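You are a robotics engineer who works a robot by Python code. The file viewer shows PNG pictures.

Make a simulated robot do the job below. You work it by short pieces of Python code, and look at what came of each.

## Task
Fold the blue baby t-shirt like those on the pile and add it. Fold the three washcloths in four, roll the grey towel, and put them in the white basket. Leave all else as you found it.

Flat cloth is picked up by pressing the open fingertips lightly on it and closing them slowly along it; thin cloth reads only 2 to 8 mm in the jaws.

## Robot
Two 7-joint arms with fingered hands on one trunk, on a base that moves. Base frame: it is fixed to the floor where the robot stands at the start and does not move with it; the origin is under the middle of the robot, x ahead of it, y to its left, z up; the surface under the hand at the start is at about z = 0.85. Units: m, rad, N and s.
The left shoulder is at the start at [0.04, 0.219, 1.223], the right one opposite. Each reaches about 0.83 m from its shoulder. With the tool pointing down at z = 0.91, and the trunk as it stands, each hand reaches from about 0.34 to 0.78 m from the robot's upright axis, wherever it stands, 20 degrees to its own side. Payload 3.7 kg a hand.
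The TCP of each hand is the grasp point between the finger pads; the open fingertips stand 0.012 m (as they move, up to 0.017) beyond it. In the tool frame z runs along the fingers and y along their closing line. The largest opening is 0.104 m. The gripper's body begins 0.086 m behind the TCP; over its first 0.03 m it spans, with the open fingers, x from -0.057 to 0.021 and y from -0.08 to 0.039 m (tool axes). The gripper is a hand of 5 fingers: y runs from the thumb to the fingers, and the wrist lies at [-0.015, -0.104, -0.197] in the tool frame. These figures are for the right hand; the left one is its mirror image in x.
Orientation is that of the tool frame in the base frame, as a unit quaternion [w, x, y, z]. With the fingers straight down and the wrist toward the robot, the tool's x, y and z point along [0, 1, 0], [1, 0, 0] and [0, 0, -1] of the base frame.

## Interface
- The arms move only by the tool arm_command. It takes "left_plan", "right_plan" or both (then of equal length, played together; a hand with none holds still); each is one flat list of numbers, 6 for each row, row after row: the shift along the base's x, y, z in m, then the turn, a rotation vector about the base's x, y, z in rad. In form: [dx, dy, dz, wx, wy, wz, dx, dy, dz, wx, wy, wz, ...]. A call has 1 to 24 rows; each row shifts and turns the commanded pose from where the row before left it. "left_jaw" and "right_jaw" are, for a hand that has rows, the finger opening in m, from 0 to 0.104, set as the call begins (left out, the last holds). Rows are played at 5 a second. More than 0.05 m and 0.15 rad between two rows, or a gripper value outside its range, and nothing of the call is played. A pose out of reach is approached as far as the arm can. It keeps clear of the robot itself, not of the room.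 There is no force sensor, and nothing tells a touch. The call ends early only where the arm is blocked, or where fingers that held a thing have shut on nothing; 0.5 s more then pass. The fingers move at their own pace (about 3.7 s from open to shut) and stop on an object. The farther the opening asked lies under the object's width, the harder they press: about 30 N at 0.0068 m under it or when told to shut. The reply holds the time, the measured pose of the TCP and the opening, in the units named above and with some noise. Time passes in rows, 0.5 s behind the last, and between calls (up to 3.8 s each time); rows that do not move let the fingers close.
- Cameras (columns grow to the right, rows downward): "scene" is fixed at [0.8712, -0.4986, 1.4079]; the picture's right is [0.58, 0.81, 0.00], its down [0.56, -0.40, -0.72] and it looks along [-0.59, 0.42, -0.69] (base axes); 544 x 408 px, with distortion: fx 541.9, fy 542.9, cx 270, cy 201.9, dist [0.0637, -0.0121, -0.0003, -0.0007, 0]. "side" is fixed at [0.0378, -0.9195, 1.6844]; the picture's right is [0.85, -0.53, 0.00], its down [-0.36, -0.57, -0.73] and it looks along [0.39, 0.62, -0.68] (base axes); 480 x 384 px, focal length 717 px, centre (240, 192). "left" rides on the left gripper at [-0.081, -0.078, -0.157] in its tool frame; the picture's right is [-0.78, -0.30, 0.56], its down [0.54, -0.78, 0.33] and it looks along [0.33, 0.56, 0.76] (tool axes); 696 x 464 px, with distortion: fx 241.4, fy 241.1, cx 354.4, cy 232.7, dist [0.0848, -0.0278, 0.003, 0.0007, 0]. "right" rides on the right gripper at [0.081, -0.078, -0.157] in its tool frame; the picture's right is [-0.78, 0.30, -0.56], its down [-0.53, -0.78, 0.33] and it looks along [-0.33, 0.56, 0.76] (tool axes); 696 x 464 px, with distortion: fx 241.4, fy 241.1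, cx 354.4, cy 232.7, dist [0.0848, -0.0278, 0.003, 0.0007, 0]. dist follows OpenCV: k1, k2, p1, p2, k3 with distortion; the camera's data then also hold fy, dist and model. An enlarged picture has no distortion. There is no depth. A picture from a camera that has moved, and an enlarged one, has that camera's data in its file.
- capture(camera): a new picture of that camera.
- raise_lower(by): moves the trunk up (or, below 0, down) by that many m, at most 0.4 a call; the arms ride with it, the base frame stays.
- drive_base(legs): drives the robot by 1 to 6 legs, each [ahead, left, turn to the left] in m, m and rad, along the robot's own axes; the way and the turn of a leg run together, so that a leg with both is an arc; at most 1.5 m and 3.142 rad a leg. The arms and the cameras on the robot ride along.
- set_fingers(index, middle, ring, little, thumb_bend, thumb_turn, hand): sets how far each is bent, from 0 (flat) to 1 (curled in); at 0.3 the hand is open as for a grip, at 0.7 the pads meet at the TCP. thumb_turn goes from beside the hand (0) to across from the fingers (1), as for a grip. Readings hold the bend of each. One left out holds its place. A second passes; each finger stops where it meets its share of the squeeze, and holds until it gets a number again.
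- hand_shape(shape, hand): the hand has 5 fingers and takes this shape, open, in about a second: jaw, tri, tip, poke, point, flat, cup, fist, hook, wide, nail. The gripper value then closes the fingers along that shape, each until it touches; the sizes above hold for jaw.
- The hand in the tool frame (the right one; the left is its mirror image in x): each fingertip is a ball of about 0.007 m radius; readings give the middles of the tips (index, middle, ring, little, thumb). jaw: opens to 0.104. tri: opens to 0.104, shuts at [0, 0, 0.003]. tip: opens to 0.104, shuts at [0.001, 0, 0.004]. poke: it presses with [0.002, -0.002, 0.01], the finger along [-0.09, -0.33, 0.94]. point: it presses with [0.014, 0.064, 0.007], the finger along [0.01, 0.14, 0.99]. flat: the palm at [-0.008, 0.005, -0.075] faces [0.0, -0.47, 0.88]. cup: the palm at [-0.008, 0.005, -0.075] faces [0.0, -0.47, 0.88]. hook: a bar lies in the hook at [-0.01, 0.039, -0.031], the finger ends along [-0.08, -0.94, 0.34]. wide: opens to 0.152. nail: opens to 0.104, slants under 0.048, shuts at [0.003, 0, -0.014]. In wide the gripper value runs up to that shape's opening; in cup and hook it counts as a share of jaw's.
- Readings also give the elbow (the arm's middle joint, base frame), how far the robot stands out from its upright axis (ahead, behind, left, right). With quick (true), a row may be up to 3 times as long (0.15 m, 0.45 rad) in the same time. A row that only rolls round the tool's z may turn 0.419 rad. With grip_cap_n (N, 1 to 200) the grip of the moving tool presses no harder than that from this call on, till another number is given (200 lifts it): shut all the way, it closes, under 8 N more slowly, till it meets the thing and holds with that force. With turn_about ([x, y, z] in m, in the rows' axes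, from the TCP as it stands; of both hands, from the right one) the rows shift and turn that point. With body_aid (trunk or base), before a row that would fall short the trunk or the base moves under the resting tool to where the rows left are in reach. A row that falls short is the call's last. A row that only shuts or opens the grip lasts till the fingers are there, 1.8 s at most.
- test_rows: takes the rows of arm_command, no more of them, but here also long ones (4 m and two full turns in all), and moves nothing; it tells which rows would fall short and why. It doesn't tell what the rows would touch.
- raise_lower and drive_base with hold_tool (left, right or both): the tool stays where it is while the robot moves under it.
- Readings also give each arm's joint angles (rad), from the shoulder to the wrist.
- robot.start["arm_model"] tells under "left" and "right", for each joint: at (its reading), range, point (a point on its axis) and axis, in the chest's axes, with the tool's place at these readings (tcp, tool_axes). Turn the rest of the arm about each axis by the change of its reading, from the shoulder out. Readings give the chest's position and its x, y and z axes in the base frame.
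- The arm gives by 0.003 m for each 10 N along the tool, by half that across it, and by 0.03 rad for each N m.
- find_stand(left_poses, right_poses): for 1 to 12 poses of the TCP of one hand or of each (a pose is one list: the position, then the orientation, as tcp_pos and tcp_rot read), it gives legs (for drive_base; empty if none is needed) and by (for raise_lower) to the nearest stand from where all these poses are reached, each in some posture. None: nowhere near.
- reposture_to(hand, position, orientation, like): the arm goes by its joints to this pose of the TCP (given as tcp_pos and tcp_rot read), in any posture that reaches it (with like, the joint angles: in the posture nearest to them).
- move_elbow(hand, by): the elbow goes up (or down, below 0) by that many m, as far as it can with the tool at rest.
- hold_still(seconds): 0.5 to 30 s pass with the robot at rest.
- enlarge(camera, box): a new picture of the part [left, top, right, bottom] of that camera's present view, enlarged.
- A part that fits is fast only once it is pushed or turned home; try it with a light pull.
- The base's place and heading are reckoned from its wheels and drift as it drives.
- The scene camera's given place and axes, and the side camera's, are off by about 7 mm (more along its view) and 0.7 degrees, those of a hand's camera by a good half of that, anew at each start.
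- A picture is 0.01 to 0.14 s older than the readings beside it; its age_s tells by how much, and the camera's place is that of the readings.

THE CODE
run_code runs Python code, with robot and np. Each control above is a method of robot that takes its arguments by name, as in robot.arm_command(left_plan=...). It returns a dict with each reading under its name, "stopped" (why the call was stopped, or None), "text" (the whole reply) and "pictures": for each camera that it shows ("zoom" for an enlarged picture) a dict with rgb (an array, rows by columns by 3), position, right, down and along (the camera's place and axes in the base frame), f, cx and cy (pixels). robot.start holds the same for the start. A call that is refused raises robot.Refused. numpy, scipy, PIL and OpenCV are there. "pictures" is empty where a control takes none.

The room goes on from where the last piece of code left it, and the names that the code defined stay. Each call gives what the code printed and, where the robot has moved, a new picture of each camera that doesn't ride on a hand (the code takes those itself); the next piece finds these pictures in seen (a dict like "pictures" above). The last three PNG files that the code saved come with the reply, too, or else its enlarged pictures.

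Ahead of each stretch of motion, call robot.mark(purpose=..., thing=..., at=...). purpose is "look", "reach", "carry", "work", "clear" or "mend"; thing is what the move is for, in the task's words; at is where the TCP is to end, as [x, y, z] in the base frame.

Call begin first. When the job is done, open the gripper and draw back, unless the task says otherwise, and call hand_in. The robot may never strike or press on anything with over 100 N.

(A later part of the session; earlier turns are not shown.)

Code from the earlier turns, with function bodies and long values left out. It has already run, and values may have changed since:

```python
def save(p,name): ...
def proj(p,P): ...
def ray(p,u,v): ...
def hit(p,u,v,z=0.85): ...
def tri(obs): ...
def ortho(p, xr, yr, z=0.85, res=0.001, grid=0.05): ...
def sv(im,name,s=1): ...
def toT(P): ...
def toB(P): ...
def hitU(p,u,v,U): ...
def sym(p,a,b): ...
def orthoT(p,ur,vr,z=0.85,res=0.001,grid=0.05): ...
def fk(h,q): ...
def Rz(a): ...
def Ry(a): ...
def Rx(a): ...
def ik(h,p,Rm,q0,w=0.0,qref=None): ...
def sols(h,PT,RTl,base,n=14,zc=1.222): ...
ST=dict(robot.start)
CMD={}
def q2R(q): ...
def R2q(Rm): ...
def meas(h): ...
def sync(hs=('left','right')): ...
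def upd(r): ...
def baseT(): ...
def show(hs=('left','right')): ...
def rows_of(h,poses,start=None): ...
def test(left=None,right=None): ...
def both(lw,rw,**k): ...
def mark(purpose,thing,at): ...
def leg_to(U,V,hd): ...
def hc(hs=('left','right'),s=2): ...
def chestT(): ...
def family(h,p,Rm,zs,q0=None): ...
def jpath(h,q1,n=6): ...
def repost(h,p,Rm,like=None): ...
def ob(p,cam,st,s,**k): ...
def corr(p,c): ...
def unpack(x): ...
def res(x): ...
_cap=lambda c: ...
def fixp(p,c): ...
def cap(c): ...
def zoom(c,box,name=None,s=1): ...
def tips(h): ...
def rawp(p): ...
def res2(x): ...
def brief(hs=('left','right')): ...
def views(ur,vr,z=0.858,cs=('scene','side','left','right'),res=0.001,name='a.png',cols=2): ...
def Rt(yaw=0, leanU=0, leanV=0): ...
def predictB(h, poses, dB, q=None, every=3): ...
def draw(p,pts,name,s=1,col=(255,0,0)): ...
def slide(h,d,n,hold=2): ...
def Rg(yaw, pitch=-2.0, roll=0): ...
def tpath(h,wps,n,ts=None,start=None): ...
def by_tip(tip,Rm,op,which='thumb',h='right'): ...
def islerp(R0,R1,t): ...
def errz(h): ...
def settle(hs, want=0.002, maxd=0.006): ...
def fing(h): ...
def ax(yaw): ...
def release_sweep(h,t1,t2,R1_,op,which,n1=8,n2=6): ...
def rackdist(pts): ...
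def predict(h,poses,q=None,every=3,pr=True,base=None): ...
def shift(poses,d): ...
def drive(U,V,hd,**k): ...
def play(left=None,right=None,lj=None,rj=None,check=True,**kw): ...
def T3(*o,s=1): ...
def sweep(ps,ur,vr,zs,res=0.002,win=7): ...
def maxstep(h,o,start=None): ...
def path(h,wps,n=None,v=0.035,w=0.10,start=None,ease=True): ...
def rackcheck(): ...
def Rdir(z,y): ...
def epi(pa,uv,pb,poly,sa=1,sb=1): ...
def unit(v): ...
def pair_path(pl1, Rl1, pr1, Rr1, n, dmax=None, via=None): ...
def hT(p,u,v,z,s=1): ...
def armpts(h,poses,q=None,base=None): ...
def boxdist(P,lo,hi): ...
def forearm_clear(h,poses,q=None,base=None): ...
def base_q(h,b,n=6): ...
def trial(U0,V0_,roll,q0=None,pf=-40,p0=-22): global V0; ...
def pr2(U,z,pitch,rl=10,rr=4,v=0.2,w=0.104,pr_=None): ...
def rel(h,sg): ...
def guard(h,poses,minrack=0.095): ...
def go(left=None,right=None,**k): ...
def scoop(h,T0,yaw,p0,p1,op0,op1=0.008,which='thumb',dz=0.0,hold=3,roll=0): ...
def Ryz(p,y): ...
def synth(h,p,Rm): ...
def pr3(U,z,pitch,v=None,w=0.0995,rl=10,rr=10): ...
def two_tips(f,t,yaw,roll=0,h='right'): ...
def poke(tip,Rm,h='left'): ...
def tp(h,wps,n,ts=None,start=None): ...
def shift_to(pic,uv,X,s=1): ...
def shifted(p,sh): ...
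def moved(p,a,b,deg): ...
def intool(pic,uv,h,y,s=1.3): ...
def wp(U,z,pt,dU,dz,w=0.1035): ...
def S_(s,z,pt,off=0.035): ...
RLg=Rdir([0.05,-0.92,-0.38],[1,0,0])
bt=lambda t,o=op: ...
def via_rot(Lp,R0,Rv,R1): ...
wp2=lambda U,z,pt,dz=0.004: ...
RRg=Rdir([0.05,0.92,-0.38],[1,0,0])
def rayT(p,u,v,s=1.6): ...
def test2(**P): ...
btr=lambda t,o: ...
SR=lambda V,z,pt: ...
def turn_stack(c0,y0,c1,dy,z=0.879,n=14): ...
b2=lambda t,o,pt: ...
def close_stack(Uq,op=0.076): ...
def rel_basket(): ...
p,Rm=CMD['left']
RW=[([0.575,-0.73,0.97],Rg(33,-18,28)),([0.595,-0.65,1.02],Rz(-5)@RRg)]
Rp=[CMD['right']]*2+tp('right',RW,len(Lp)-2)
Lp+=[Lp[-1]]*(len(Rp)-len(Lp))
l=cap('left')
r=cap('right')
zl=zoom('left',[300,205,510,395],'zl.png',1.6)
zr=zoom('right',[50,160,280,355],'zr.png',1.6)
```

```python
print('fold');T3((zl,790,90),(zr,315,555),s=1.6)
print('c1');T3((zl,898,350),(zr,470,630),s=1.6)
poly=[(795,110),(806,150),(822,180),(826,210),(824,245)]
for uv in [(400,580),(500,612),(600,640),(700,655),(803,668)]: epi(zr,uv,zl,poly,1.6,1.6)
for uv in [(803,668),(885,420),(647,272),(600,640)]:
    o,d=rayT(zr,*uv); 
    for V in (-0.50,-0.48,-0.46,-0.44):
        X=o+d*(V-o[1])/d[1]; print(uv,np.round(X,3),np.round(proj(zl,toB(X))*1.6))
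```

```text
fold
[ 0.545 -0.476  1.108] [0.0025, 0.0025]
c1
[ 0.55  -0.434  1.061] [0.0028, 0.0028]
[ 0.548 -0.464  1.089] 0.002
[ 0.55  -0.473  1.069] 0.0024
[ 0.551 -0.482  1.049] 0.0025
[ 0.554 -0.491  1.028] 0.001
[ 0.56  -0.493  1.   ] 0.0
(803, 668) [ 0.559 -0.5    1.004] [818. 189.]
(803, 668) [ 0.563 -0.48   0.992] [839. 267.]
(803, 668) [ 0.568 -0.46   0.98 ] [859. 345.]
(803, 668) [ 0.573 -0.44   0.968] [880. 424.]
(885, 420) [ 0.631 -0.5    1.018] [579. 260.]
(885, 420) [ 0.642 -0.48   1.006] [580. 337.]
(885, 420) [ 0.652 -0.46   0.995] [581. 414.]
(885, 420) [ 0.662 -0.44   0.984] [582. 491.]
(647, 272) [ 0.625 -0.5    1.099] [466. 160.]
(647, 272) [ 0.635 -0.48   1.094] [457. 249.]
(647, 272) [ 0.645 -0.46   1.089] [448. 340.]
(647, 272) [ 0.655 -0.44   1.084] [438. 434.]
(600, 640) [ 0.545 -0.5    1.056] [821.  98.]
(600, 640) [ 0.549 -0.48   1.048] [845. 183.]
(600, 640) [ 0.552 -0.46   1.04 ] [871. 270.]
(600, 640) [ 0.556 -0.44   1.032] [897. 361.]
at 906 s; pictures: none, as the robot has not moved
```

```python
pL0,RL0=CMD['left'];dy=62;pL1=np.array([0.645,-0.445,1.135]);RL1=Rz(dy)@RL0
tr=lambda X:pL1+Rz(dy)@(np.array(X)-pL0)
c2=tr([0.561,-0.491,1.0]);f2=tr([0.635,-0.49,1.012]);e2=tr([0.545,-0.476,1.108]);print(c2,f2,e2)
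RR1=Rz(-25)@RRg;din=unit((f2-c2)*[1,1,0]);print(din,RR1[:,2])
G=c2+0.021*din+[0,0,0.021];pre=G-0.075*din+[0,0,0.012];print(G,pre)
Lp=tp('left',[(pL1,RL1)],11);Rp=tp('right',[(pre,RR1)],len(Lp))
mark('reach','pink washcloth: a corner',G)
go(left=Lp,right=Rp);robot.hold_still(seconds=0.6);brief()
zl=zoom('left',[300,195,510,385],'zl.png',1.6);zr=zoom('right',[90,130,400,390],'zr.png',1.6)
```

```text
[ 0.64 -0.52  1.  ] [ 0.674 -0.455  1.012] [ 0.619 -0.528  1.108]
[0.457 0.889 0.   ] [ 0.436  0.815 -0.381]
[ 0.65  -0.502  1.021] [ 0.615 -0.568  1.033]
left rack 0.505 pile 0.287 board 0.362 end elb [ 0.51 -0.11  1.25] q [ 1.64  0.33 -1.32  1.85  1.03 -1.53  1.16]
right rack 0.929 pile 0.513 board 0.247 end elb [ 0.3  -0.93  1.18] q [ 1.15  1.29 -1.67  2.36  2.83  0.71 -0.19]
left cmd [0.645, -0.445, 1.135] err [-0.8  0.6  0.4] rot [-0.  -0.2 -0.1] open 0.0015 tipz [1.1325, 1.1311, 1.1344, 1.1472, 1.1327] [0.67, 0.67, 0.71, 0.71, 0.69, 1.0]
right cmd [0.6153, -0.5685, 1.033] err [-0.3 -0.9  0.9] rot [ 0.2  0.1 -0.2] open 0.0351 tipz [1.0383, 1.023, 1.0097, 1.0006, 1.0329] [0.56, 0.56, 0.56, 0.56, 0.57, 1.0]
at 910 s; pictures: scene, side, zl.png, zr.png
```

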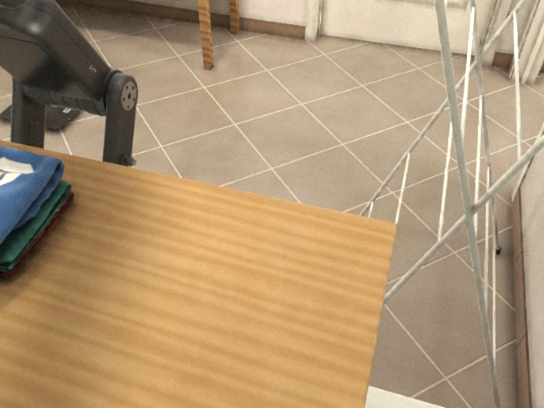

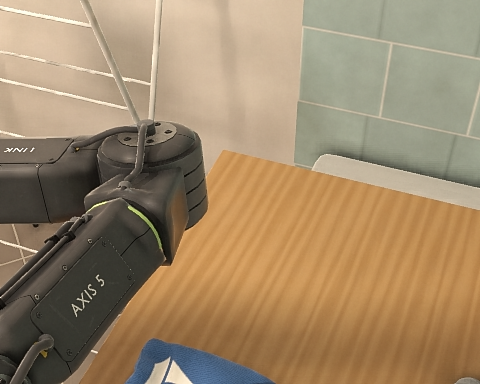

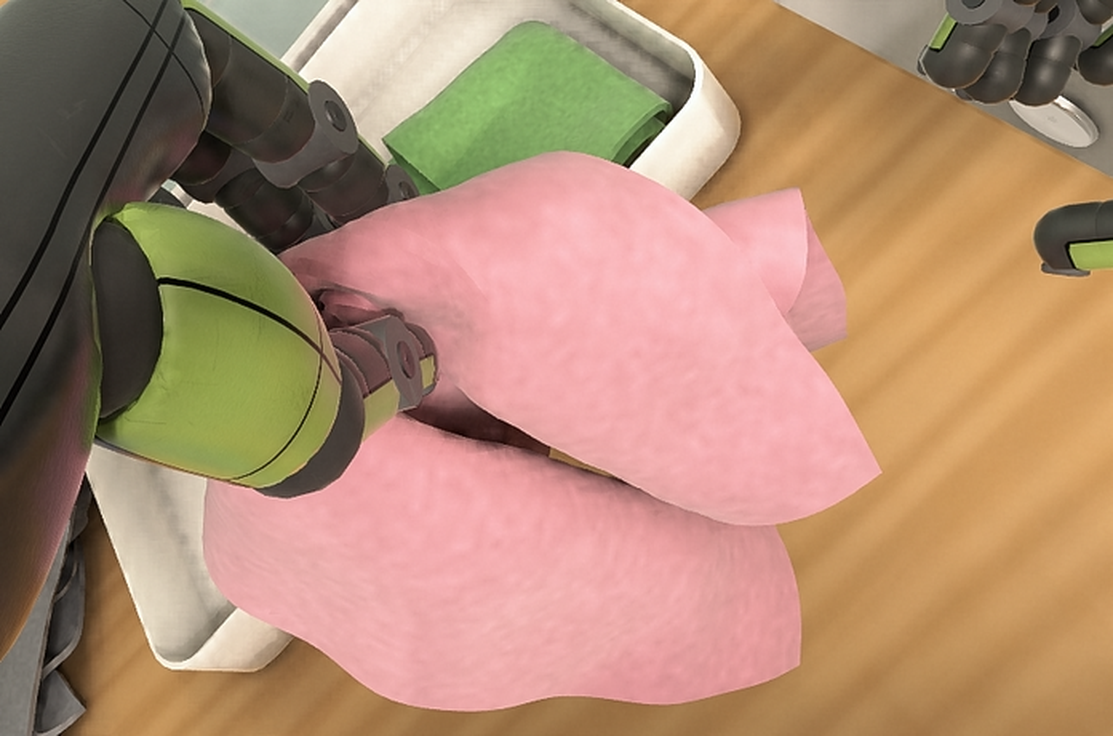

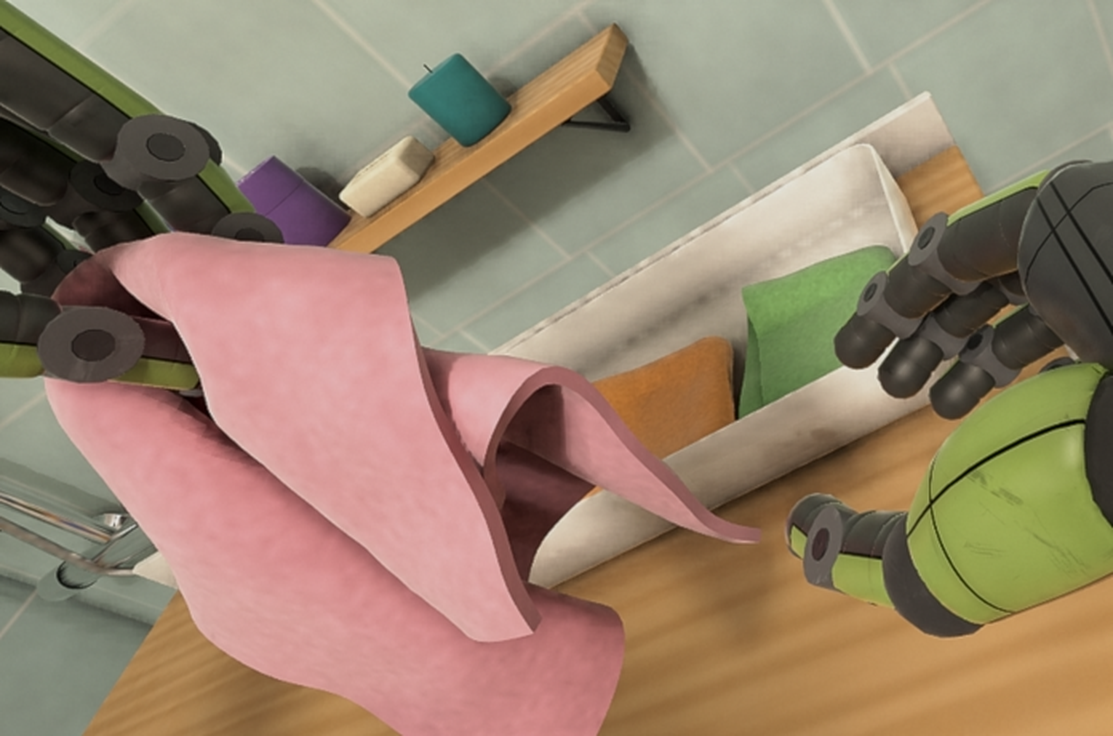

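```python
print(ST['right_joint angles'],toT(ST['right_elbow']))
c2=T3((zl,847,340),(zr,760,535),s=1.6)
T3((zl,800,188),(zr,555,372),s=1.6)
poly=[(803,195),(812,225),(830,265),(845,295),(847,340)]
for uv in [(610,415),(660,468),(700,508),(730,528)]: epi(zr,uv,zl,poly,1.6,1.6)
print('bottom edge');epi(zl,(812,352),zr,[(760,535),(700,535),(650,512),(600,487),(560,520),(535,570)],1.6,1.6)
print('c1');T3((zl,880,472),(zr,535,630),s=1.6)
print('R idx',T3((zl,955,62),(zr,858,348),s=1.6),tips('right')[0]);print('R thumb',T3((zl,1065,238),(zr,812,520),s=1.6),tips('right')[4])
```

```text
[1.073, 1.295, -1.588, 2.367, 2.857, 0.712, -0.227] [ 0.296 -0.934  1.173]
[ 0.625 -0.508  0.996] [0.0025, 0.0025]
[ 0.618 -0.519  1.097] [0.0008, 0.0008]
[ 0.62  -0.518  1.077] 0.0
[ 0.619 -0.515  1.053] 0.0
[ 0.618 -0.512  1.032] 0.0
[ 0.621 -0.51   1.014] 0.0
bottom edge
[ 0.603 -0.495  1.067] 0.0001
c1
[ 0.58  -0.486  1.059] [0.0005, 0.0005]
[ 0.637 -0.577  1.043] [0.0012, 0.0012]
R idx [ 0.637 -0.577  1.043] [ 0.64  -0.576  1.038]
[ 0.592 -0.554  1.037] [0.0012, 0.0012]
R thumb [ 0.592 -0.554  1.037] [ 0.593 -0.555  1.033]
at 910 s; pictures: none, as the robot has not moved
```

```python
G=np.array([0.634,-0.490,1.015])
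Rp=tp('right',[([0.614,-0.528,1.02],RR1),(G,RR1)],7)
print(test2(right=Rp));q=predict('right',Rp,every=3)
Rh=Rg(118,8,-22)
B=tp('right',[([0.64,-0.53,1.10],islerp(RR1,Rh,0.45)),([0.66,-0.52,1.185],Rh)],20,start=Rp[-1]);print(len(B))
predict('right',B,q=q,every=2)
Lq=tp('left',[([0.65,-0.38,1.19],RL1),([0.70,-0.30,1.10],Rz(-30)@RLg)],len(B))
print(test2(right=Rp+B,left=[CMD['left']]*len(Rp)+Lq[:len(B)]))
```

```text
every row is in reach
0 [ 0.615 -0.56   1.03 ] elb [ 0.307 -0.929  1.171] q [ 1.11  1.26 -1.65  2.36  2.83  0.74 -0.21] e 0.0000
3 [ 0.615 -0.521  1.019] elb [ 0.343 -0.909  1.149] q [ 1.09  1.11 -1.66  2.35  2.83  0.88 -0.23] e 0.0000
6 [ 0.634 -0.49   1.015] elb [ 0.396 -0.88   1.168] q [ 1.32  0.95 -1.9   2.28  2.83  0.98 -0.1 ] e 0.0001
right rack 0.929 worst err 0.0001 lowest elbow over board 1.15 end elb [ 0.396 -0.88   1.168] q [ 1.32  0.95 -1.9   2.28  2.83  0.98 -0.1 ]
25
0 [ 0.634 -0.493  1.019] elb [ 0.39  -0.885  1.174] q [ 1.35  0.98 -1.91  2.28  2.82  0.92 -0.13] e 0.0000
2 [ 0.634 -0.501  1.03 ] elb [ 0.377 -0.897  1.187] q [ 1.4   1.04 -1.93  2.26  2.78  0.78 -0.2 ] e 0.0000
4 [ 0.635 -0.509  1.042] elb [ 0.362 -0.908  1.201] q [ 1.48  1.1  -1.95  2.24  2.74  0.59 -0.28] e 0.0000
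6 [ 0.636 -0.517  1.056] elb [ 0.349 -0.915  1.215] q [ 1.57  1.15 -1.97  2.19  2.7   0.38 -0.37] e 0.0000
8 [ 0.637 -0.524  1.071] elb [ 0.342 -0.919  1.227] q [ 1.65  1.18 -1.97  2.12  2.63  0.15 -0.45] e 0.0000
10 [ 0.639 -0.529  1.088] elb [ 0.343 -0.918  1.234] q [ 1.7   1.18 -1.91  2.04  2.56 -0.1  -0.53] e 0.0000
12 [ 0.64  -0.53   1.104] elb [ 0.354 -0.913  1.242] q [ 1.73  1.14 -1.84  1.95  2.52 -0.33 -0.65] e 0.0000
14 [ 0.643 -0.53   1.121] elb [ 0.37  -0.902  1.254] q [ 1.78  1.07 -1.78  1.85  2.49 -0.55 -0.79] e 0.0000
16 [ 0.646 -0.529  1.137] elb [ 0.389 -0.887  1.269] q [ 1.83  0.99 -1.75  1.75  2.46 -0.76 -0.92] e 0.0000
18 [ 0.65  -0.528  1.151] elb [ 0.407 -0.869  1.286] q [ 1.88  0.9  -1.72  1.67  2.42 -0.93 -1.06] e 0.0000
20 [ 0.654 -0.526  1.164] elb [ 0.421 -0.851  1.303] q [ 1.93  0.82 -1.71  1.6   2.37 -1.07 -1.19] e 0.0000
22 [ 0.657 -0.523  1.176] elb [ 0.431 -0.833  1.318] q [ 1.97  0.75 -1.7   1.55  2.33 -1.18 -1.3 ] e 0.0000
24 [ 0.66  -0.52   1.185] elb [ 0.438 -0.819  1.33 ] q [ 2.01  0.69 -1.69  1.52  2.29 -1.26 -1.4 ] e 0.0000
right rack 0.929 worst err 0.0000 lowest elbow over board 1.17 end elb [ 0.438 -0.819  1.33 ] q [ 2.01  0.69 -1.69  1.52  2.29 -1.26 -1.4 ]
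every row is in reach
at 910 s; pictures: scene, side
```

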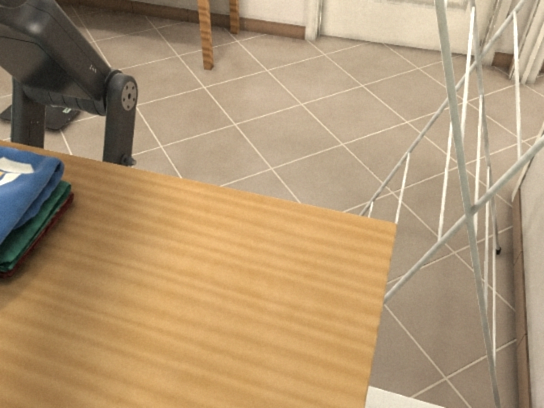

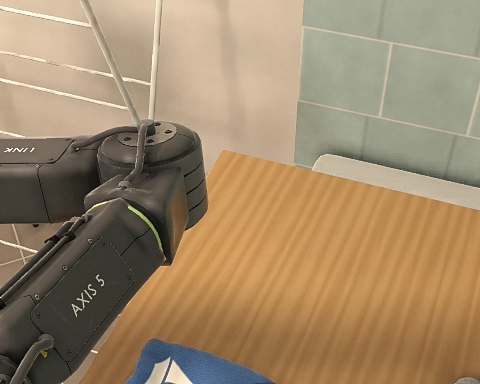

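```python
go(right=Rp+[Rp[-1]]);brief(['right'])
zl=zoom('left',[380,195,540,335],'zl.png',1.4);zr=zoom('right',[240,190,440,360],'zr.png',1.6)
```

```text
right rack 0.929 pile 0.433 board 0.221 end elb [ 0.4  -0.88  1.17] q [ 1.33  0.95 -1.91  2.28  2.83  0.98 -0.09]
right cmd [0.634, -0.49, 1.015] err [ 0.6 -0.5  0.4] rot [ 0.1  0.2 -0.2] open 0.0351 tipz [1.0198, 1.0045, 0.9912, 0.9822, 1.0144] [0.56, 0.56, 0.56, 0.56, 0.57, 1.0]
at 912 s; pictures: scene, side, zl.png, zr.png
```

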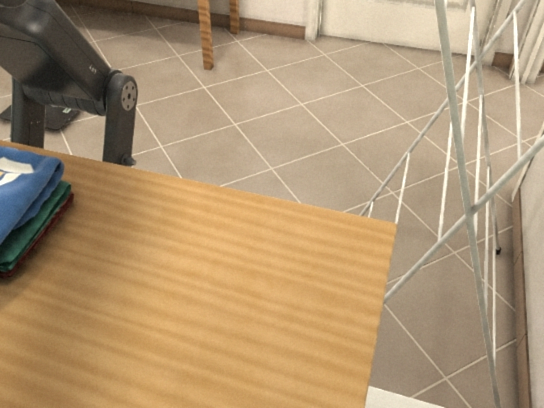

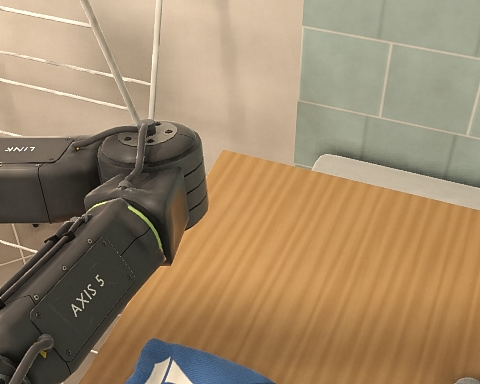

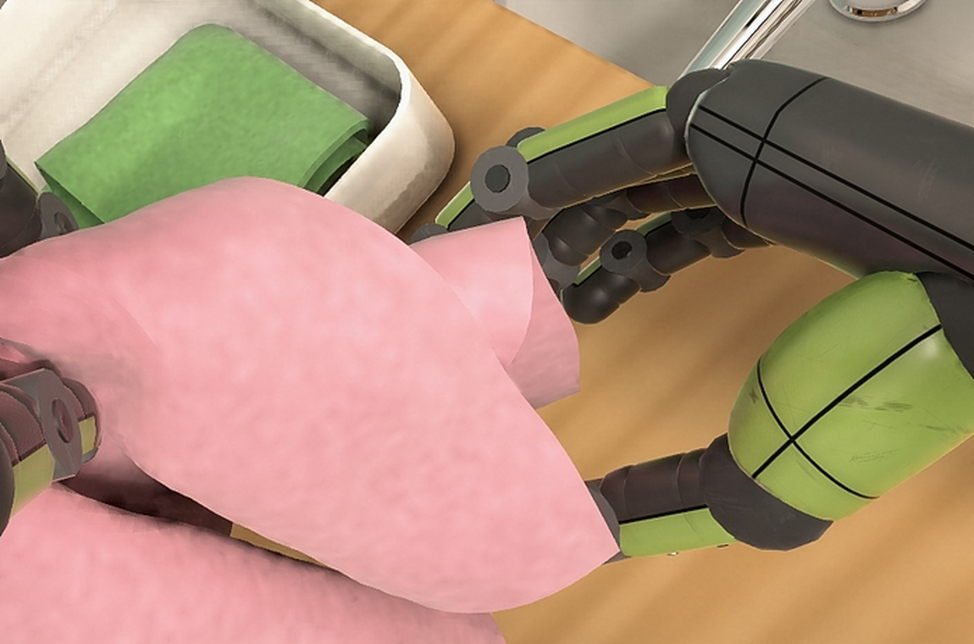

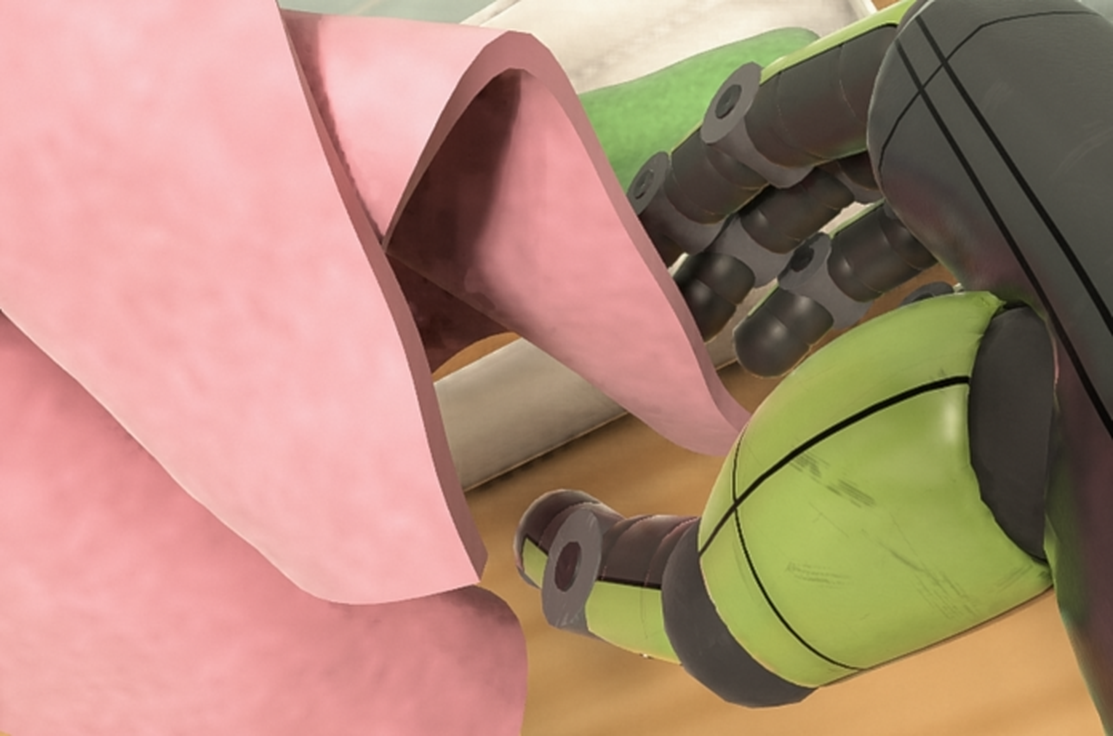

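```python
p,Rm=meas('right')
zl2=zl
poly=[(527,220),(535,255),(555,295),(575,335),(580,392)]
for uv in [(590,135),(640,235),(690,325),(720,395)]:
    X=epi(zr,uv,zl,poly,1.6,1.4); print('   tool',np.round(Rm.T@(X-p),3))
o,d=rayT(zl,580,392,1.4)
for z in (0.99,0.995,1.0,1.005): X=o+d*(z-o[2])/d[2]; print(np.round(Rm.T@(X-p),3),np.round(proj(zr,toB(X))*1.6))
for uv in [(720,452),(670,440),(620,405),(560,360)]: print(uv,[np.round(intool(zr,uv,'right',y,1.6),3) for y in (-0.004,0.002,0.008)])
```

```text
[ 0.623 -0.52   1.078] 0.0
   tool [ 0.046  0.005 -0.053]
[ 0.622 -0.517  1.06 ] 0.0
   tool [ 0.03   0.002 -0.044]
[ 0.62  -0.515  1.041] 0.0
   tool [ 0.013 -0.001 -0.036]
[ 0.62  -0.512  1.024] 0.0
   tool [-0.002 -0.003 -0.027]
[-0.031 -0.    -0.009] [781. 473.]
[-0.027 -0.002 -0.011] [770. 468.]
[-0.022 -0.003 -0.014] [758. 463.]
[-0.018 -0.005 -0.016] [746. 457.]
(720, 452) [array([-0.016, -0.004, -0.011]), array([-0.024,  0.002,  0.002]), array([-0.032,  0.008,  0.014])]
(670, 440) [array([-0.009, -0.004, -0.004]), array([-0.017,  0.002,  0.008]), array([-0.024,  0.008,  0.021])]
(620, 405) [array([ 0.004, -0.004, -0.006]), array([-0.003,  0.002,  0.007]), array([-0.01 ,  0.008,  0.019])]
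(560, 360) [array([ 0.019, -0.004, -0.009]), array([0.013, 0.002, 0.003]), array([0.008, 0.008, 0.016])]
at 912 s; pictures: none, as the robot has not moved
```

```python
RR2=Rz(-25)@Rdir([0.05,0.98,-0.15],[1,0,0]);G2=G+np.array([-0.001,-0.001,0.005])
Rp=tp('right',[(G2,RR2)],3)+[(G2,RR2)]*6
t=test2(right=Rp);print(t);predict('right',Rp,every=0)
if t.startswith('every'):
    go(right=Rp,rj=0.0);brief(['right'])
    zl=zoom('left',[380,195,540,335],'zl.png',1.4);zr=zoom('right',[240,190,440,360],'zr.png',1.6)
```

```text
every row is in reach
right rack 0.928 worst err 0.0000 lowest elbow over board 1.12 end elb [ 0.368 -0.885  1.122] q [ 1.02  0.98 -1.7   2.21  2.46  0.9   0.15]
right rack 0.928 pile 0.430 board 0.181 end elb [ 0.37 -0.88  1.12] q [ 1.02  0.98 -1.7   2.21  2.46  0.9   0.15]
right cmd [0.633, -0.491, 1.02] err [ 0.2 -0.8  0.5] rot [ 0.3  0.  -0.4] open 0.0 tipz [1.027, 1.0067, 0.9941, 0.98, 1.0191] [0.68, 0.71, 0.72, 0.72, 0.7, 1.0]
at 915 s; pictures: scene, side, zl.png, zr.png
```

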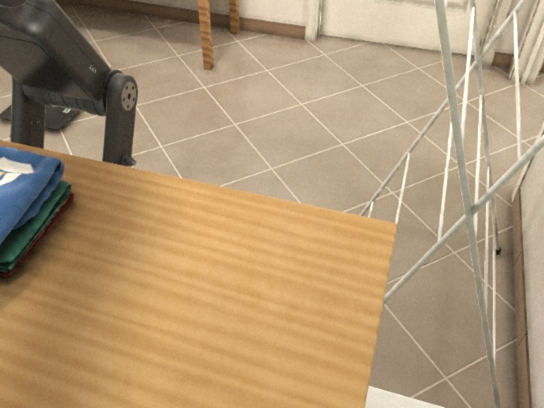

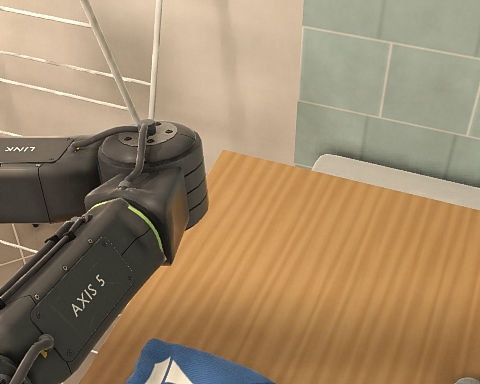

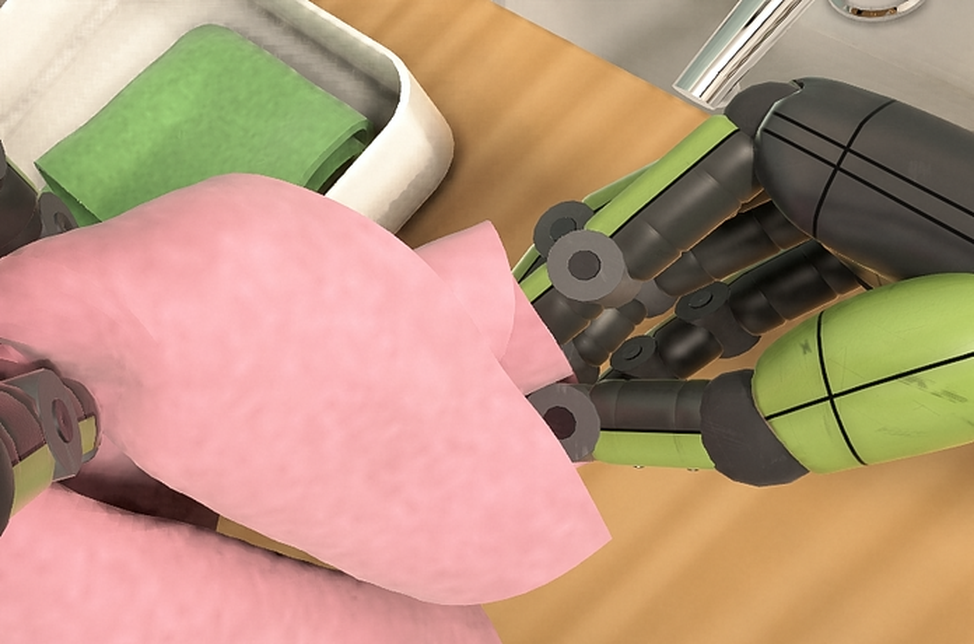

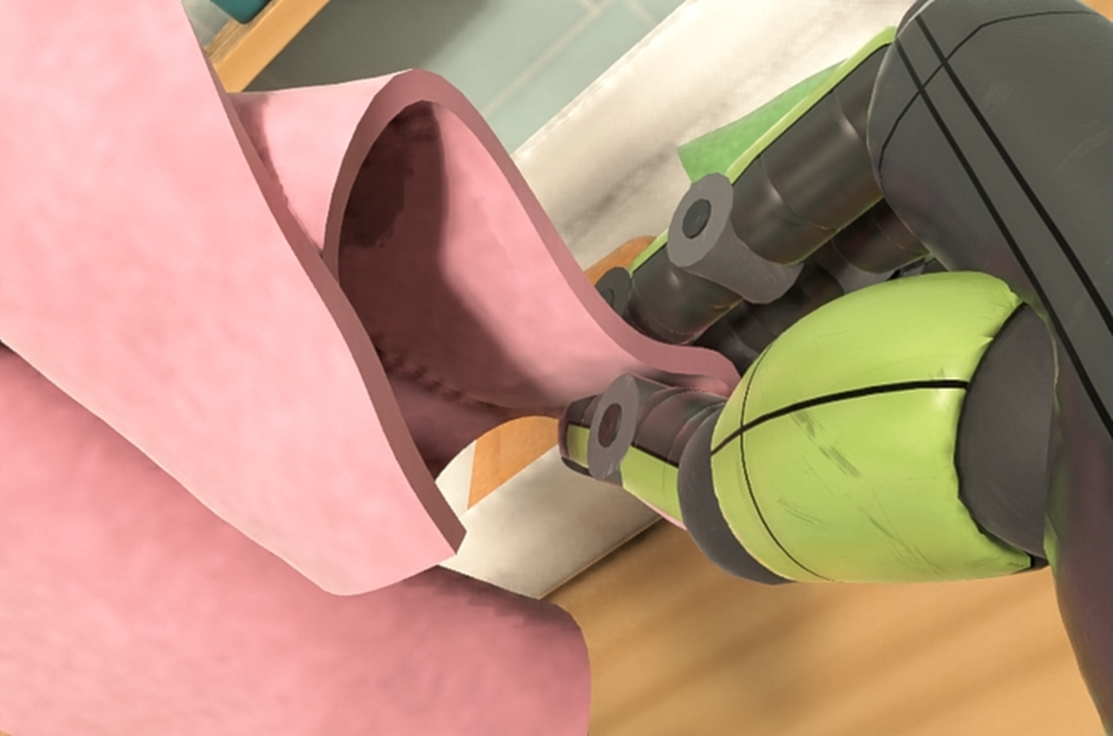

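```python
Rh=Rg(120,7,-27);R0=CMD['right'][1]
Ra=islerp(R0,Rh,0.3)
Rp=tp('right',[([0.638,-0.505,1.075],Ra)],7);Lp=tp('left',[([0.665,-0.405,1.11],Rg(-25,-3,-8))],len(Rp))
mark('carry','pink washcloth',[0.66,-0.52,1.19])
go(left=Lp,right=Rp)
pL,RL=CMD['left']
Rp2=[CMD['right']]*4+tp('right',[([0.648,-0.53,1.14],islerp(R0,Rh,0.65)),([0.66,-0.52,1.19],Rh)],17)
Lp2=[CMD['left']]*4+tp('left',[(pL+[0.003,0.035,0.035],RL),([0.70,-0.31,1.12],islerp(RL,Rz(-35)@RLg,0.6)),([0.735,-0.34,1.05],Rz(-35)@RLg)],len(Rp2)-4)
print(len(Rp2),len(Lp2),test2(left=Lp2,right=Rp2))
go(left=Lp2[:6],right=Rp2[:6],lj=0.045)
zl=zoom('left',[280,170,560,420],'zl.png',1.2);r=cap('right');sv(r['rgb'],'r.png',1.4)
```

```text
left rack 0.493 pile 0.293 board 0.368 end elb [ 0.49 -0.05  1.22] q [ 1.54  0.53 -1.29  1.83  1.16 -1.28  0.92]
right rack 0.928 pile 0.439 board 0.184 end elb [ 0.35 -0.91  1.18] q [ 1.26  1.15 -1.64  2.04  1.46  0.2   0.61]
22 26 every row is in reach
left rack 0.491 pile 0.292 board 0.367 end elb [ 0.48 -0.05  1.23] q [ 1.56  0.53 -1.27  1.83  1.19 -1.3   0.9 ]
right rack 0.928 pile 0.528 board 0.258 end elb [ 0.35 -0.91  1.21] q [ 1.54  1.14 -1.89  1.99  0.99  0.26  1.04]
at 921 s; pictures: scene, side, zl.png, r.png
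```

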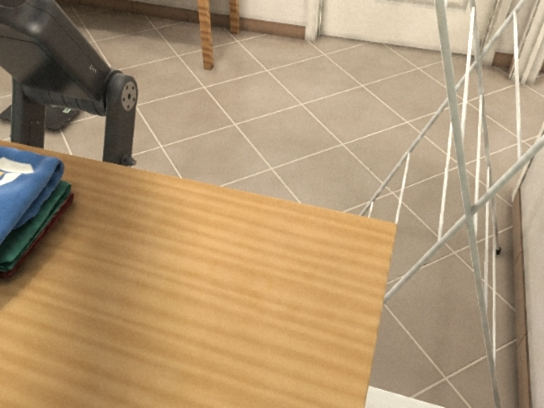

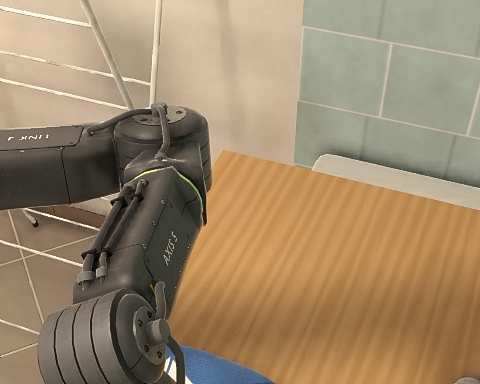

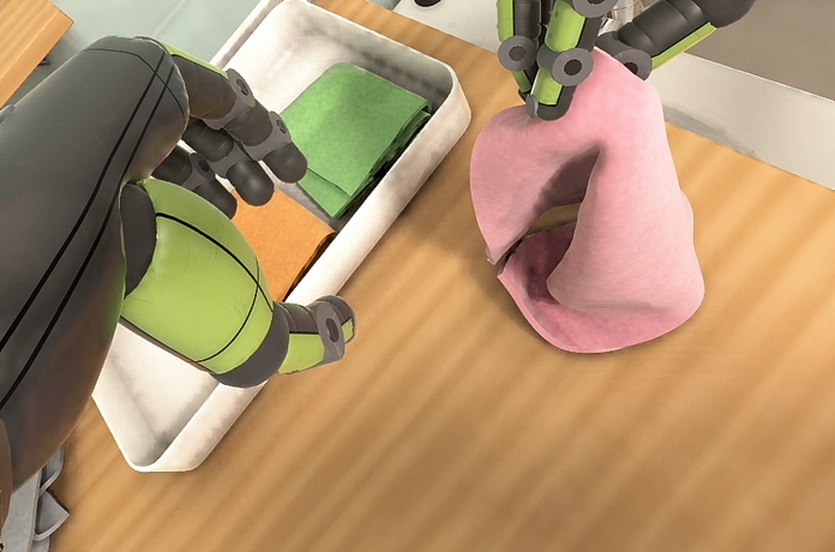

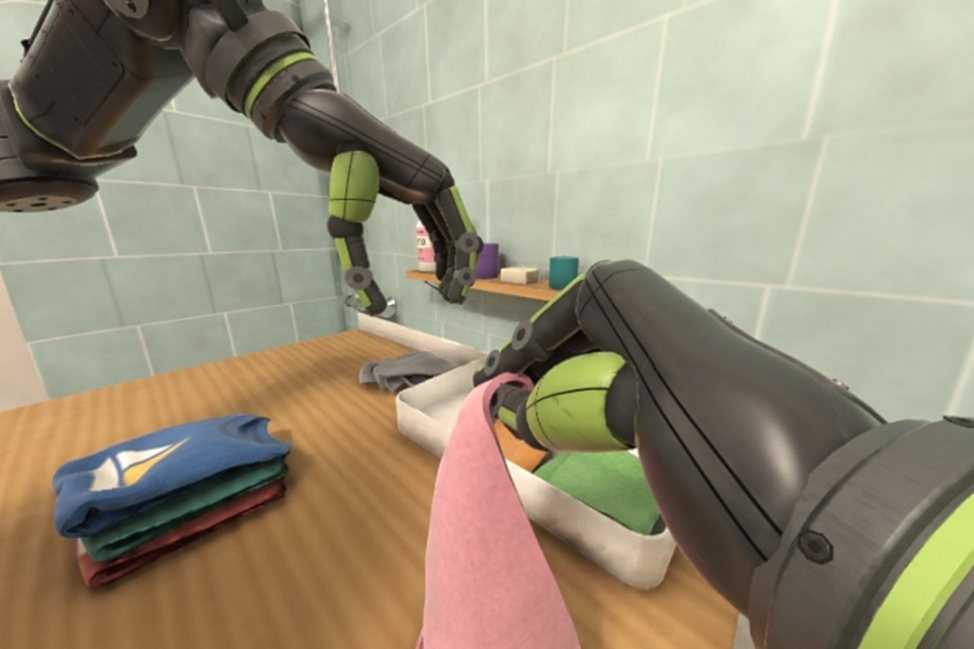

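```python
print(ST['right_joint angles'],toT(ST['right_elbow']))
Rr_=Rp2[6:];Lr_=Lp2[6:];Rr_=Rr_+[Rr_[-1]]*(len(Lr_)-len(Rr_))
predict('right',Rr_,every=2);print(test2(left=Lr_,right=Rr_))
```

```text
[1.503, 1.147, -1.834, 2.0, 0.979, 0.234, 1.059] [ 0.351 -0.915  1.209]
0 [ 0.64  -0.515  1.093] elb [ 0.357 -0.911  1.233] q [ 1.68  1.13 -2.01  1.96  0.8   0.3   1.21] e 0.0001
2 [ 0.643 -0.522  1.108] elb [ 0.367 -0.901  1.274] q [ 1.94  1.06 -2.23  1.89  0.55  0.43  1.38] e 0.0000
4 [ 0.645 -0.528  1.124] elb [ 0.375 -0.886  1.31 ] q [ 2.11  0.97 -2.36  1.8   0.36  0.57  1.45] e 0.0000
6 [ 0.648 -0.53   1.14 ] elb [ 0.383 -0.867  1.342] q [ 2.23  0.88 -2.41  1.72  0.22  0.69  1.45] e 0.0000
8 [ 0.651 -0.53   1.155] elb [ 0.389 -0.846  1.37 ] q [ 2.31  0.78 -2.43  1.66  0.09  0.8   1.42] e 0.0000
10 [ 0.654 -0.528  1.168] elb [ 0.392 -0.825  1.393] q [ 2.37  0.7  -2.43  1.61 -0.01  0.88  1.36] e 0.0000
12 [ 0.657 -0.525  1.179] elb [ 0.392 -0.806  1.412] q [ 2.41  0.62 -2.43  1.58 -0.11  0.94  1.3 ] e 0.0000
14 [ 0.659 -0.522  1.187] elb [ 0.391 -0.791  1.426] q [ 2.45  0.57 -2.43  1.57 -0.18  0.96  1.25] e 0.0000
16 [ 0.66 -0.52  1.19] elb [ 0.391 -0.784  1.432] q [ 2.46  0.54 -2.42  1.57 -0.21  0.97  1.23] e 0.0000
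18 [ 0.66 -0.52  1.19] elb [ 0.391 -0.784  1.432] q [ 2.46  0.54 -2.42  1.57 -0.21  0.97  1.23] e 0.0000
19 [ 0.66 -0.52  1.19] elb [ 0.391 -0.784  1.432] q [ 2.46  0.54 -2.42  1.57 -0.21  0.97  1.23] e 0.0000
right rack 0.928 worst err 0.0001 lowest elbow over board 1.23 end elb [ 0.391 -0.784  1.432] q [ 2.46  0.54 -2.42  1.57 -0.21  0.97  1.23]
every row is in reach
at 923 s; pictures: scene, side
```

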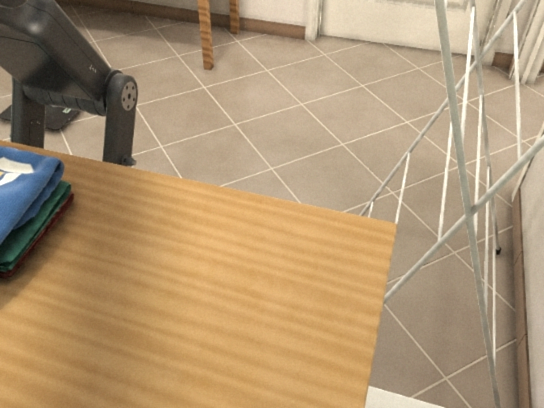

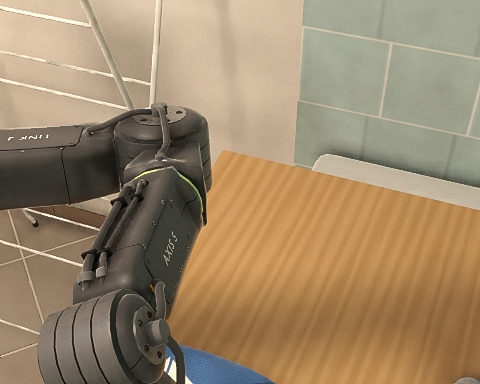

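```python
q0=np.array(ST['right_joint angles'])
qs=family('right',[0.66,-0.52,1.19],Rh,[1.22,1.27],q0=[1.46,0.55,-0.83,1.55,1.75,-1.69,-1.12])
o,Rc=chestT()
def jpath(h,q0,q1,n):
    out=[]
    for t in np.linspace(0,1,n+1)[1:]:
        s=0.6*t+0.4*(0.5-0.5*np.cos(np.pi*t));a,b,_=fk(h,q0*(1-s)+q1*s);out.append((Rc@a+o,Rc@b))
    return out
J=jpath('right',q0,qs[1],18)
for p_,R_ in J[::2]: print(np.round(p_,3),np.round(R_[:,2],2),np.round(R_[:,1],2))
print(maxstep('right',J));predict('right',J,every=3)
```

```text
1.22 q [ 1.51  0.64 -0.93  1.57  1.86 -1.57 -1.27] elb [ 0.469 -0.807  1.22 ] e 0.0000
1.27 q [ 1.73  0.72 -1.28  1.57  2.06 -1.38 -1.35] elb [ 0.451 -0.827  1.27 ] e 0.0000
[ 0.652 -0.511  1.088] [ 0.17  0.8  -0.58] [0.74 0.29 0.6 ]
[ 0.682 -0.518  1.086] [ 0.26  0.68 -0.69] [0.7  0.36 0.62]
[ 0.708 -0.527  1.087] [ 0.33  0.52 -0.79] [0.66 0.47 0.59]
[ 0.726 -0.536  1.092] [ 0.37  0.34 -0.87] [0.6  0.63 0.5 ]
[ 0.731 -0.541  1.103] [ 0.38  0.18 -0.91] [0.49 0.79 0.36]
[ 0.723 -0.54   1.119] [ 0.39  0.07 -0.92] [0.32 0.92 0.2 ]
[ 0.707 -0.536  1.139] [ 0.41  0.02 -0.91] [0.08 0.99 0.06]
[ 0.688 -0.529  1.161] [ 0.43  0.04 -0.9 ] [-0.18  0.98 -0.04]
[ 0.668 -0.523  1.181] [ 0.45  0.1  -0.89] [-0.41  0.91 -0.1 ]
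1.003758685872672
0 [ 0.652 -0.511  1.088] elb [ 0.356 -0.911  1.208] q [ 1.49  1.13 -1.79  1.98  0.98  0.17  1.  ] e 0.0000
3 [ 0.696 -0.522  1.086] elb [ 0.375 -0.9    1.223] q [ 1.59  1.07 -1.79  1.92  0.92 -0.04  0.9 ] e 0.0000
6 [ 0.726 -0.536  1.092] elb [ 0.4   -0.867  1.312] q [ 2.05  0.88 -2.26  1.84  1.   -0.05  0.78] e 0.0001
9 [ 0.728 -0.541  1.11 ] elb [ 0.404 -0.815  1.39 ] q [ 2.33  0.65 -2.54  1.76 -0.22  0.18  1.92] e 0.0002
12 [ 0.707 -0.536  1.139] elb [ 0.4   -0.801  1.409] q [ 2.39  0.6  -2.48  1.67 -0.35  0.52  1.77] e 0.0000
15 [ 0.678 -0.526  1.172] elb [ 0.398 -0.801  1.411] q [ 2.39  0.61 -2.35  1.61 -0.38  0.84  1.51] e 0.0000
17 [ 0.66 -0.52  1.19] elb [ 0.399 -0.801  1.41 ] q [ 2.38  0.61 -2.27  1.57 -0.37  1.    1.35] e 0.0000
right rack 0.928 worst err 0.0007 lowest elbow over board 1.21 end elb [ 0.399 -0.801  1.41 ] q [ 2.38  0.61 -2.27  1.57 -0.37  1.    1.35]
at 923 s; pictures: none, as the robot has not moved
```

```python
for k in (9,12,15):
    pk,Rk=Rp2[k];qs=family('right',pk,Rk,[1.18,1.22],q0=[1.4,0.9,-1.2,1.8,1.8,-0.8,-0.3])
    for qq in qs:
        J=jpath('right',q0,qq,8);print(k,[np.round(p_,3).tolist() for p_,_ in J[1::2]])
```

```text
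1.18 q [ 1.25  1.11 -1.28  1.85  2.55 -0.53 -0.86] elb [ 0.357 -0.908  1.18 ] e 0.0000
1.22 q [ 1.51  1.12 -1.61  1.85  2.83 -0.48 -1.09] elb [ 0.359 -0.91   1.214] e 0.0000
9 [[0.673, -0.527, 1.083], [0.684, -0.54, 1.072], [0.665, -0.535, 1.084], [0.644, -0.525, 1.116]]
9 [[0.673, -0.531, 1.079], [0.681, -0.547, 1.065], [0.661, -0.539, 1.079], [0.644, -0.525, 1.116]]
1.18 q [ 1.29  0.99 -1.1   1.73  2.29 -0.9  -0.88] elb [ 0.389 -0.887  1.18 ] e 0.0000
1.22 q [ 1.53  1.03 -1.43  1.73  2.5  -0.8  -1.02] elb [ 0.385 -0.894  1.22 ] e 0.0000
12 [[0.686, -0.527, 1.085], [0.704, -0.543, 1.083], [0.68, -0.538, 1.104], [0.648, -0.53, 1.14]]
12 [[0.685, -0.533, 1.081], [0.701, -0.552, 1.075], [0.677, -0.545, 1.098], [0.648, -0.53, 1.14]]
1.18 q [ 1.32  0.82 -0.91  1.63  2.06 -1.25 -0.98] elb [ 0.429 -0.853  1.18 ] e 0.0000
1.22 q [ 1.52  0.89 -1.21  1.63  2.23 -1.12 -1.07] elb [ 0.418 -0.867  1.22 ] e 0.0000
15 [[0.696, -0.522, 1.089], [0.72, -0.535, 1.098], [0.692, -0.532, 1.126], [0.653, -0.529, 1.162]]
15 [[0.695, -0.53, 1.085], [0.718, -0.547, 1.09], [0.691, -0.541, 1.12], [0.653, -0.529, 1.162]]
at 923 s; pictures: none, as the robot has not moved
```

```python
pk,Rk=Rp2[15];qs=family('right',pk,Rk,[1.18],q0=[1.4,0.9,-1.2,1.8,1.8,-0.8,-0.3])
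repost('right',pk,Rk,like=qs[0]);print(ST['right_joint angles']);brief(['right'])
Lr_=tp('left',[(CMD['left'][0]+[0.015,0.045,0.015],islerp(CMD['left'][1],Rz(-35)@RLg,0.3)),([0.735,-0.345,1.05],Rz(-35)@RLg)],13)
Rr_=tp('right',[([0.66,-0.52,1.19],Rh)],7);Rr_+=[Rr_[-1]]*(len(Lr_)-len(Rr_))
mark('reach','pink washcloth: second corner',[0.66,-0.48,1.0])
go(left=Lr_,right=Rr_,lj=0.036);robot.hold_still(seconds=0.5);brief()
l=cap('left');sv(l['rgb'],'l.png',1.5);zA=zoom('left',[350,130,650,380],'zA.png',1.6);zr=zoom('right',[130,160,430,360],'zr.png',1.4)
```

```text
1.18 q [ 1.32  0.82 -0.91  1.63  2.06 -1.25 -0.98] elb [ 0.429 -0.853  1.18 ] e 0.0000
Traceback (most recent call last):
  File "code391", line 2, in <module>
    repost('right',pk,Rk,like=qs[0]);print(ST['right_joint angles']);brief(['right'])
    ~~~~~~^^^^^^^^^^^^^^^^^^^^^^^^^^
  File "code13", line 5, in repost
    r=upd(robot.reposture_to(**a));CMD[h]=(np.array(p,float),Rm);return r
          ~~~~~~~~~~~~~~~~~~^^^^^
Refused: it found no way there; nothing moved
at 923 s; pictures: scene, side
```

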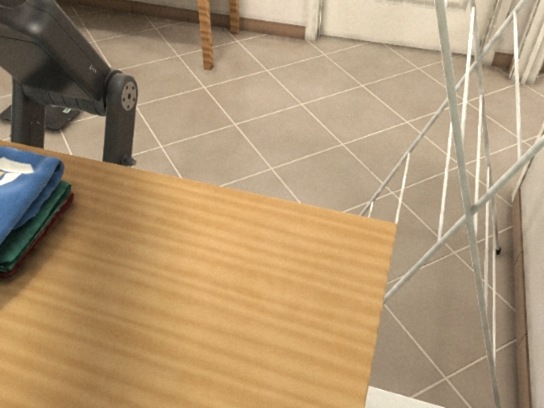

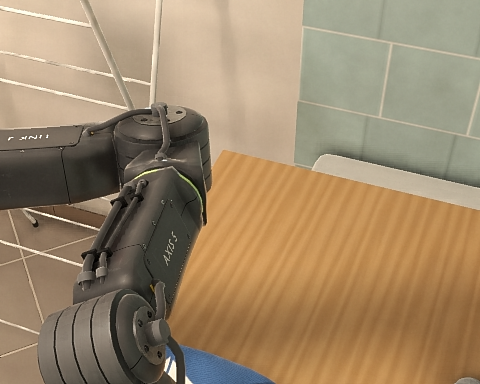

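```python
Lr_=tp('left',[(CMD['left'][0]+[0.015,0.045,0.015],islerp(CMD['left'][1],Rz(-35)@RLg,0.3)),([0.735,-0.335,1.05],Rz(-35)@RLg)],13)
mark('reach','pink washcloth: second corner',[0.66,-0.48,1.0])
go(left=Lr_,lj=0.036)
qs=family('right',[0.66,-0.52,1.19],Rh,[1.21],q0=[1.46,0.55,-0.83,1.55,1.75,-1.69,-1.12])
mark('carry','pink washcloth',[0.66,-0.52,1.19])
try:
    repost('right',[0.66,-0.52,1.19],Rh,like=qs[0]);print(ST['right_joint angles']);brief(['right'])
except robot.Refused as e: print(e)
l=cap('left');sv(l['rgb'],'l.png',1.5);zA=zoom('left',[350,130,650,380],'zA.png',1.6);zr=zoom('right',[130,160,430,360],'zr.png',1.4)
```

```text
left rack 0.463 pile 0.168 board 0.243 end elb [ 0.46 -0.06  1.1 ] q [ 1.07  0.48 -0.84  0.95  2.16 -1.23 -0.05]
1.21 q [ 1.47  0.61 -0.87  1.57  1.82 -1.62 -1.26] elb [ 0.473 -0.801  1.21 ] e 0.0000
it found no way there; nothing moved
at 926 s; pictures: scene, side, l.png, zA.png, zr.png
```

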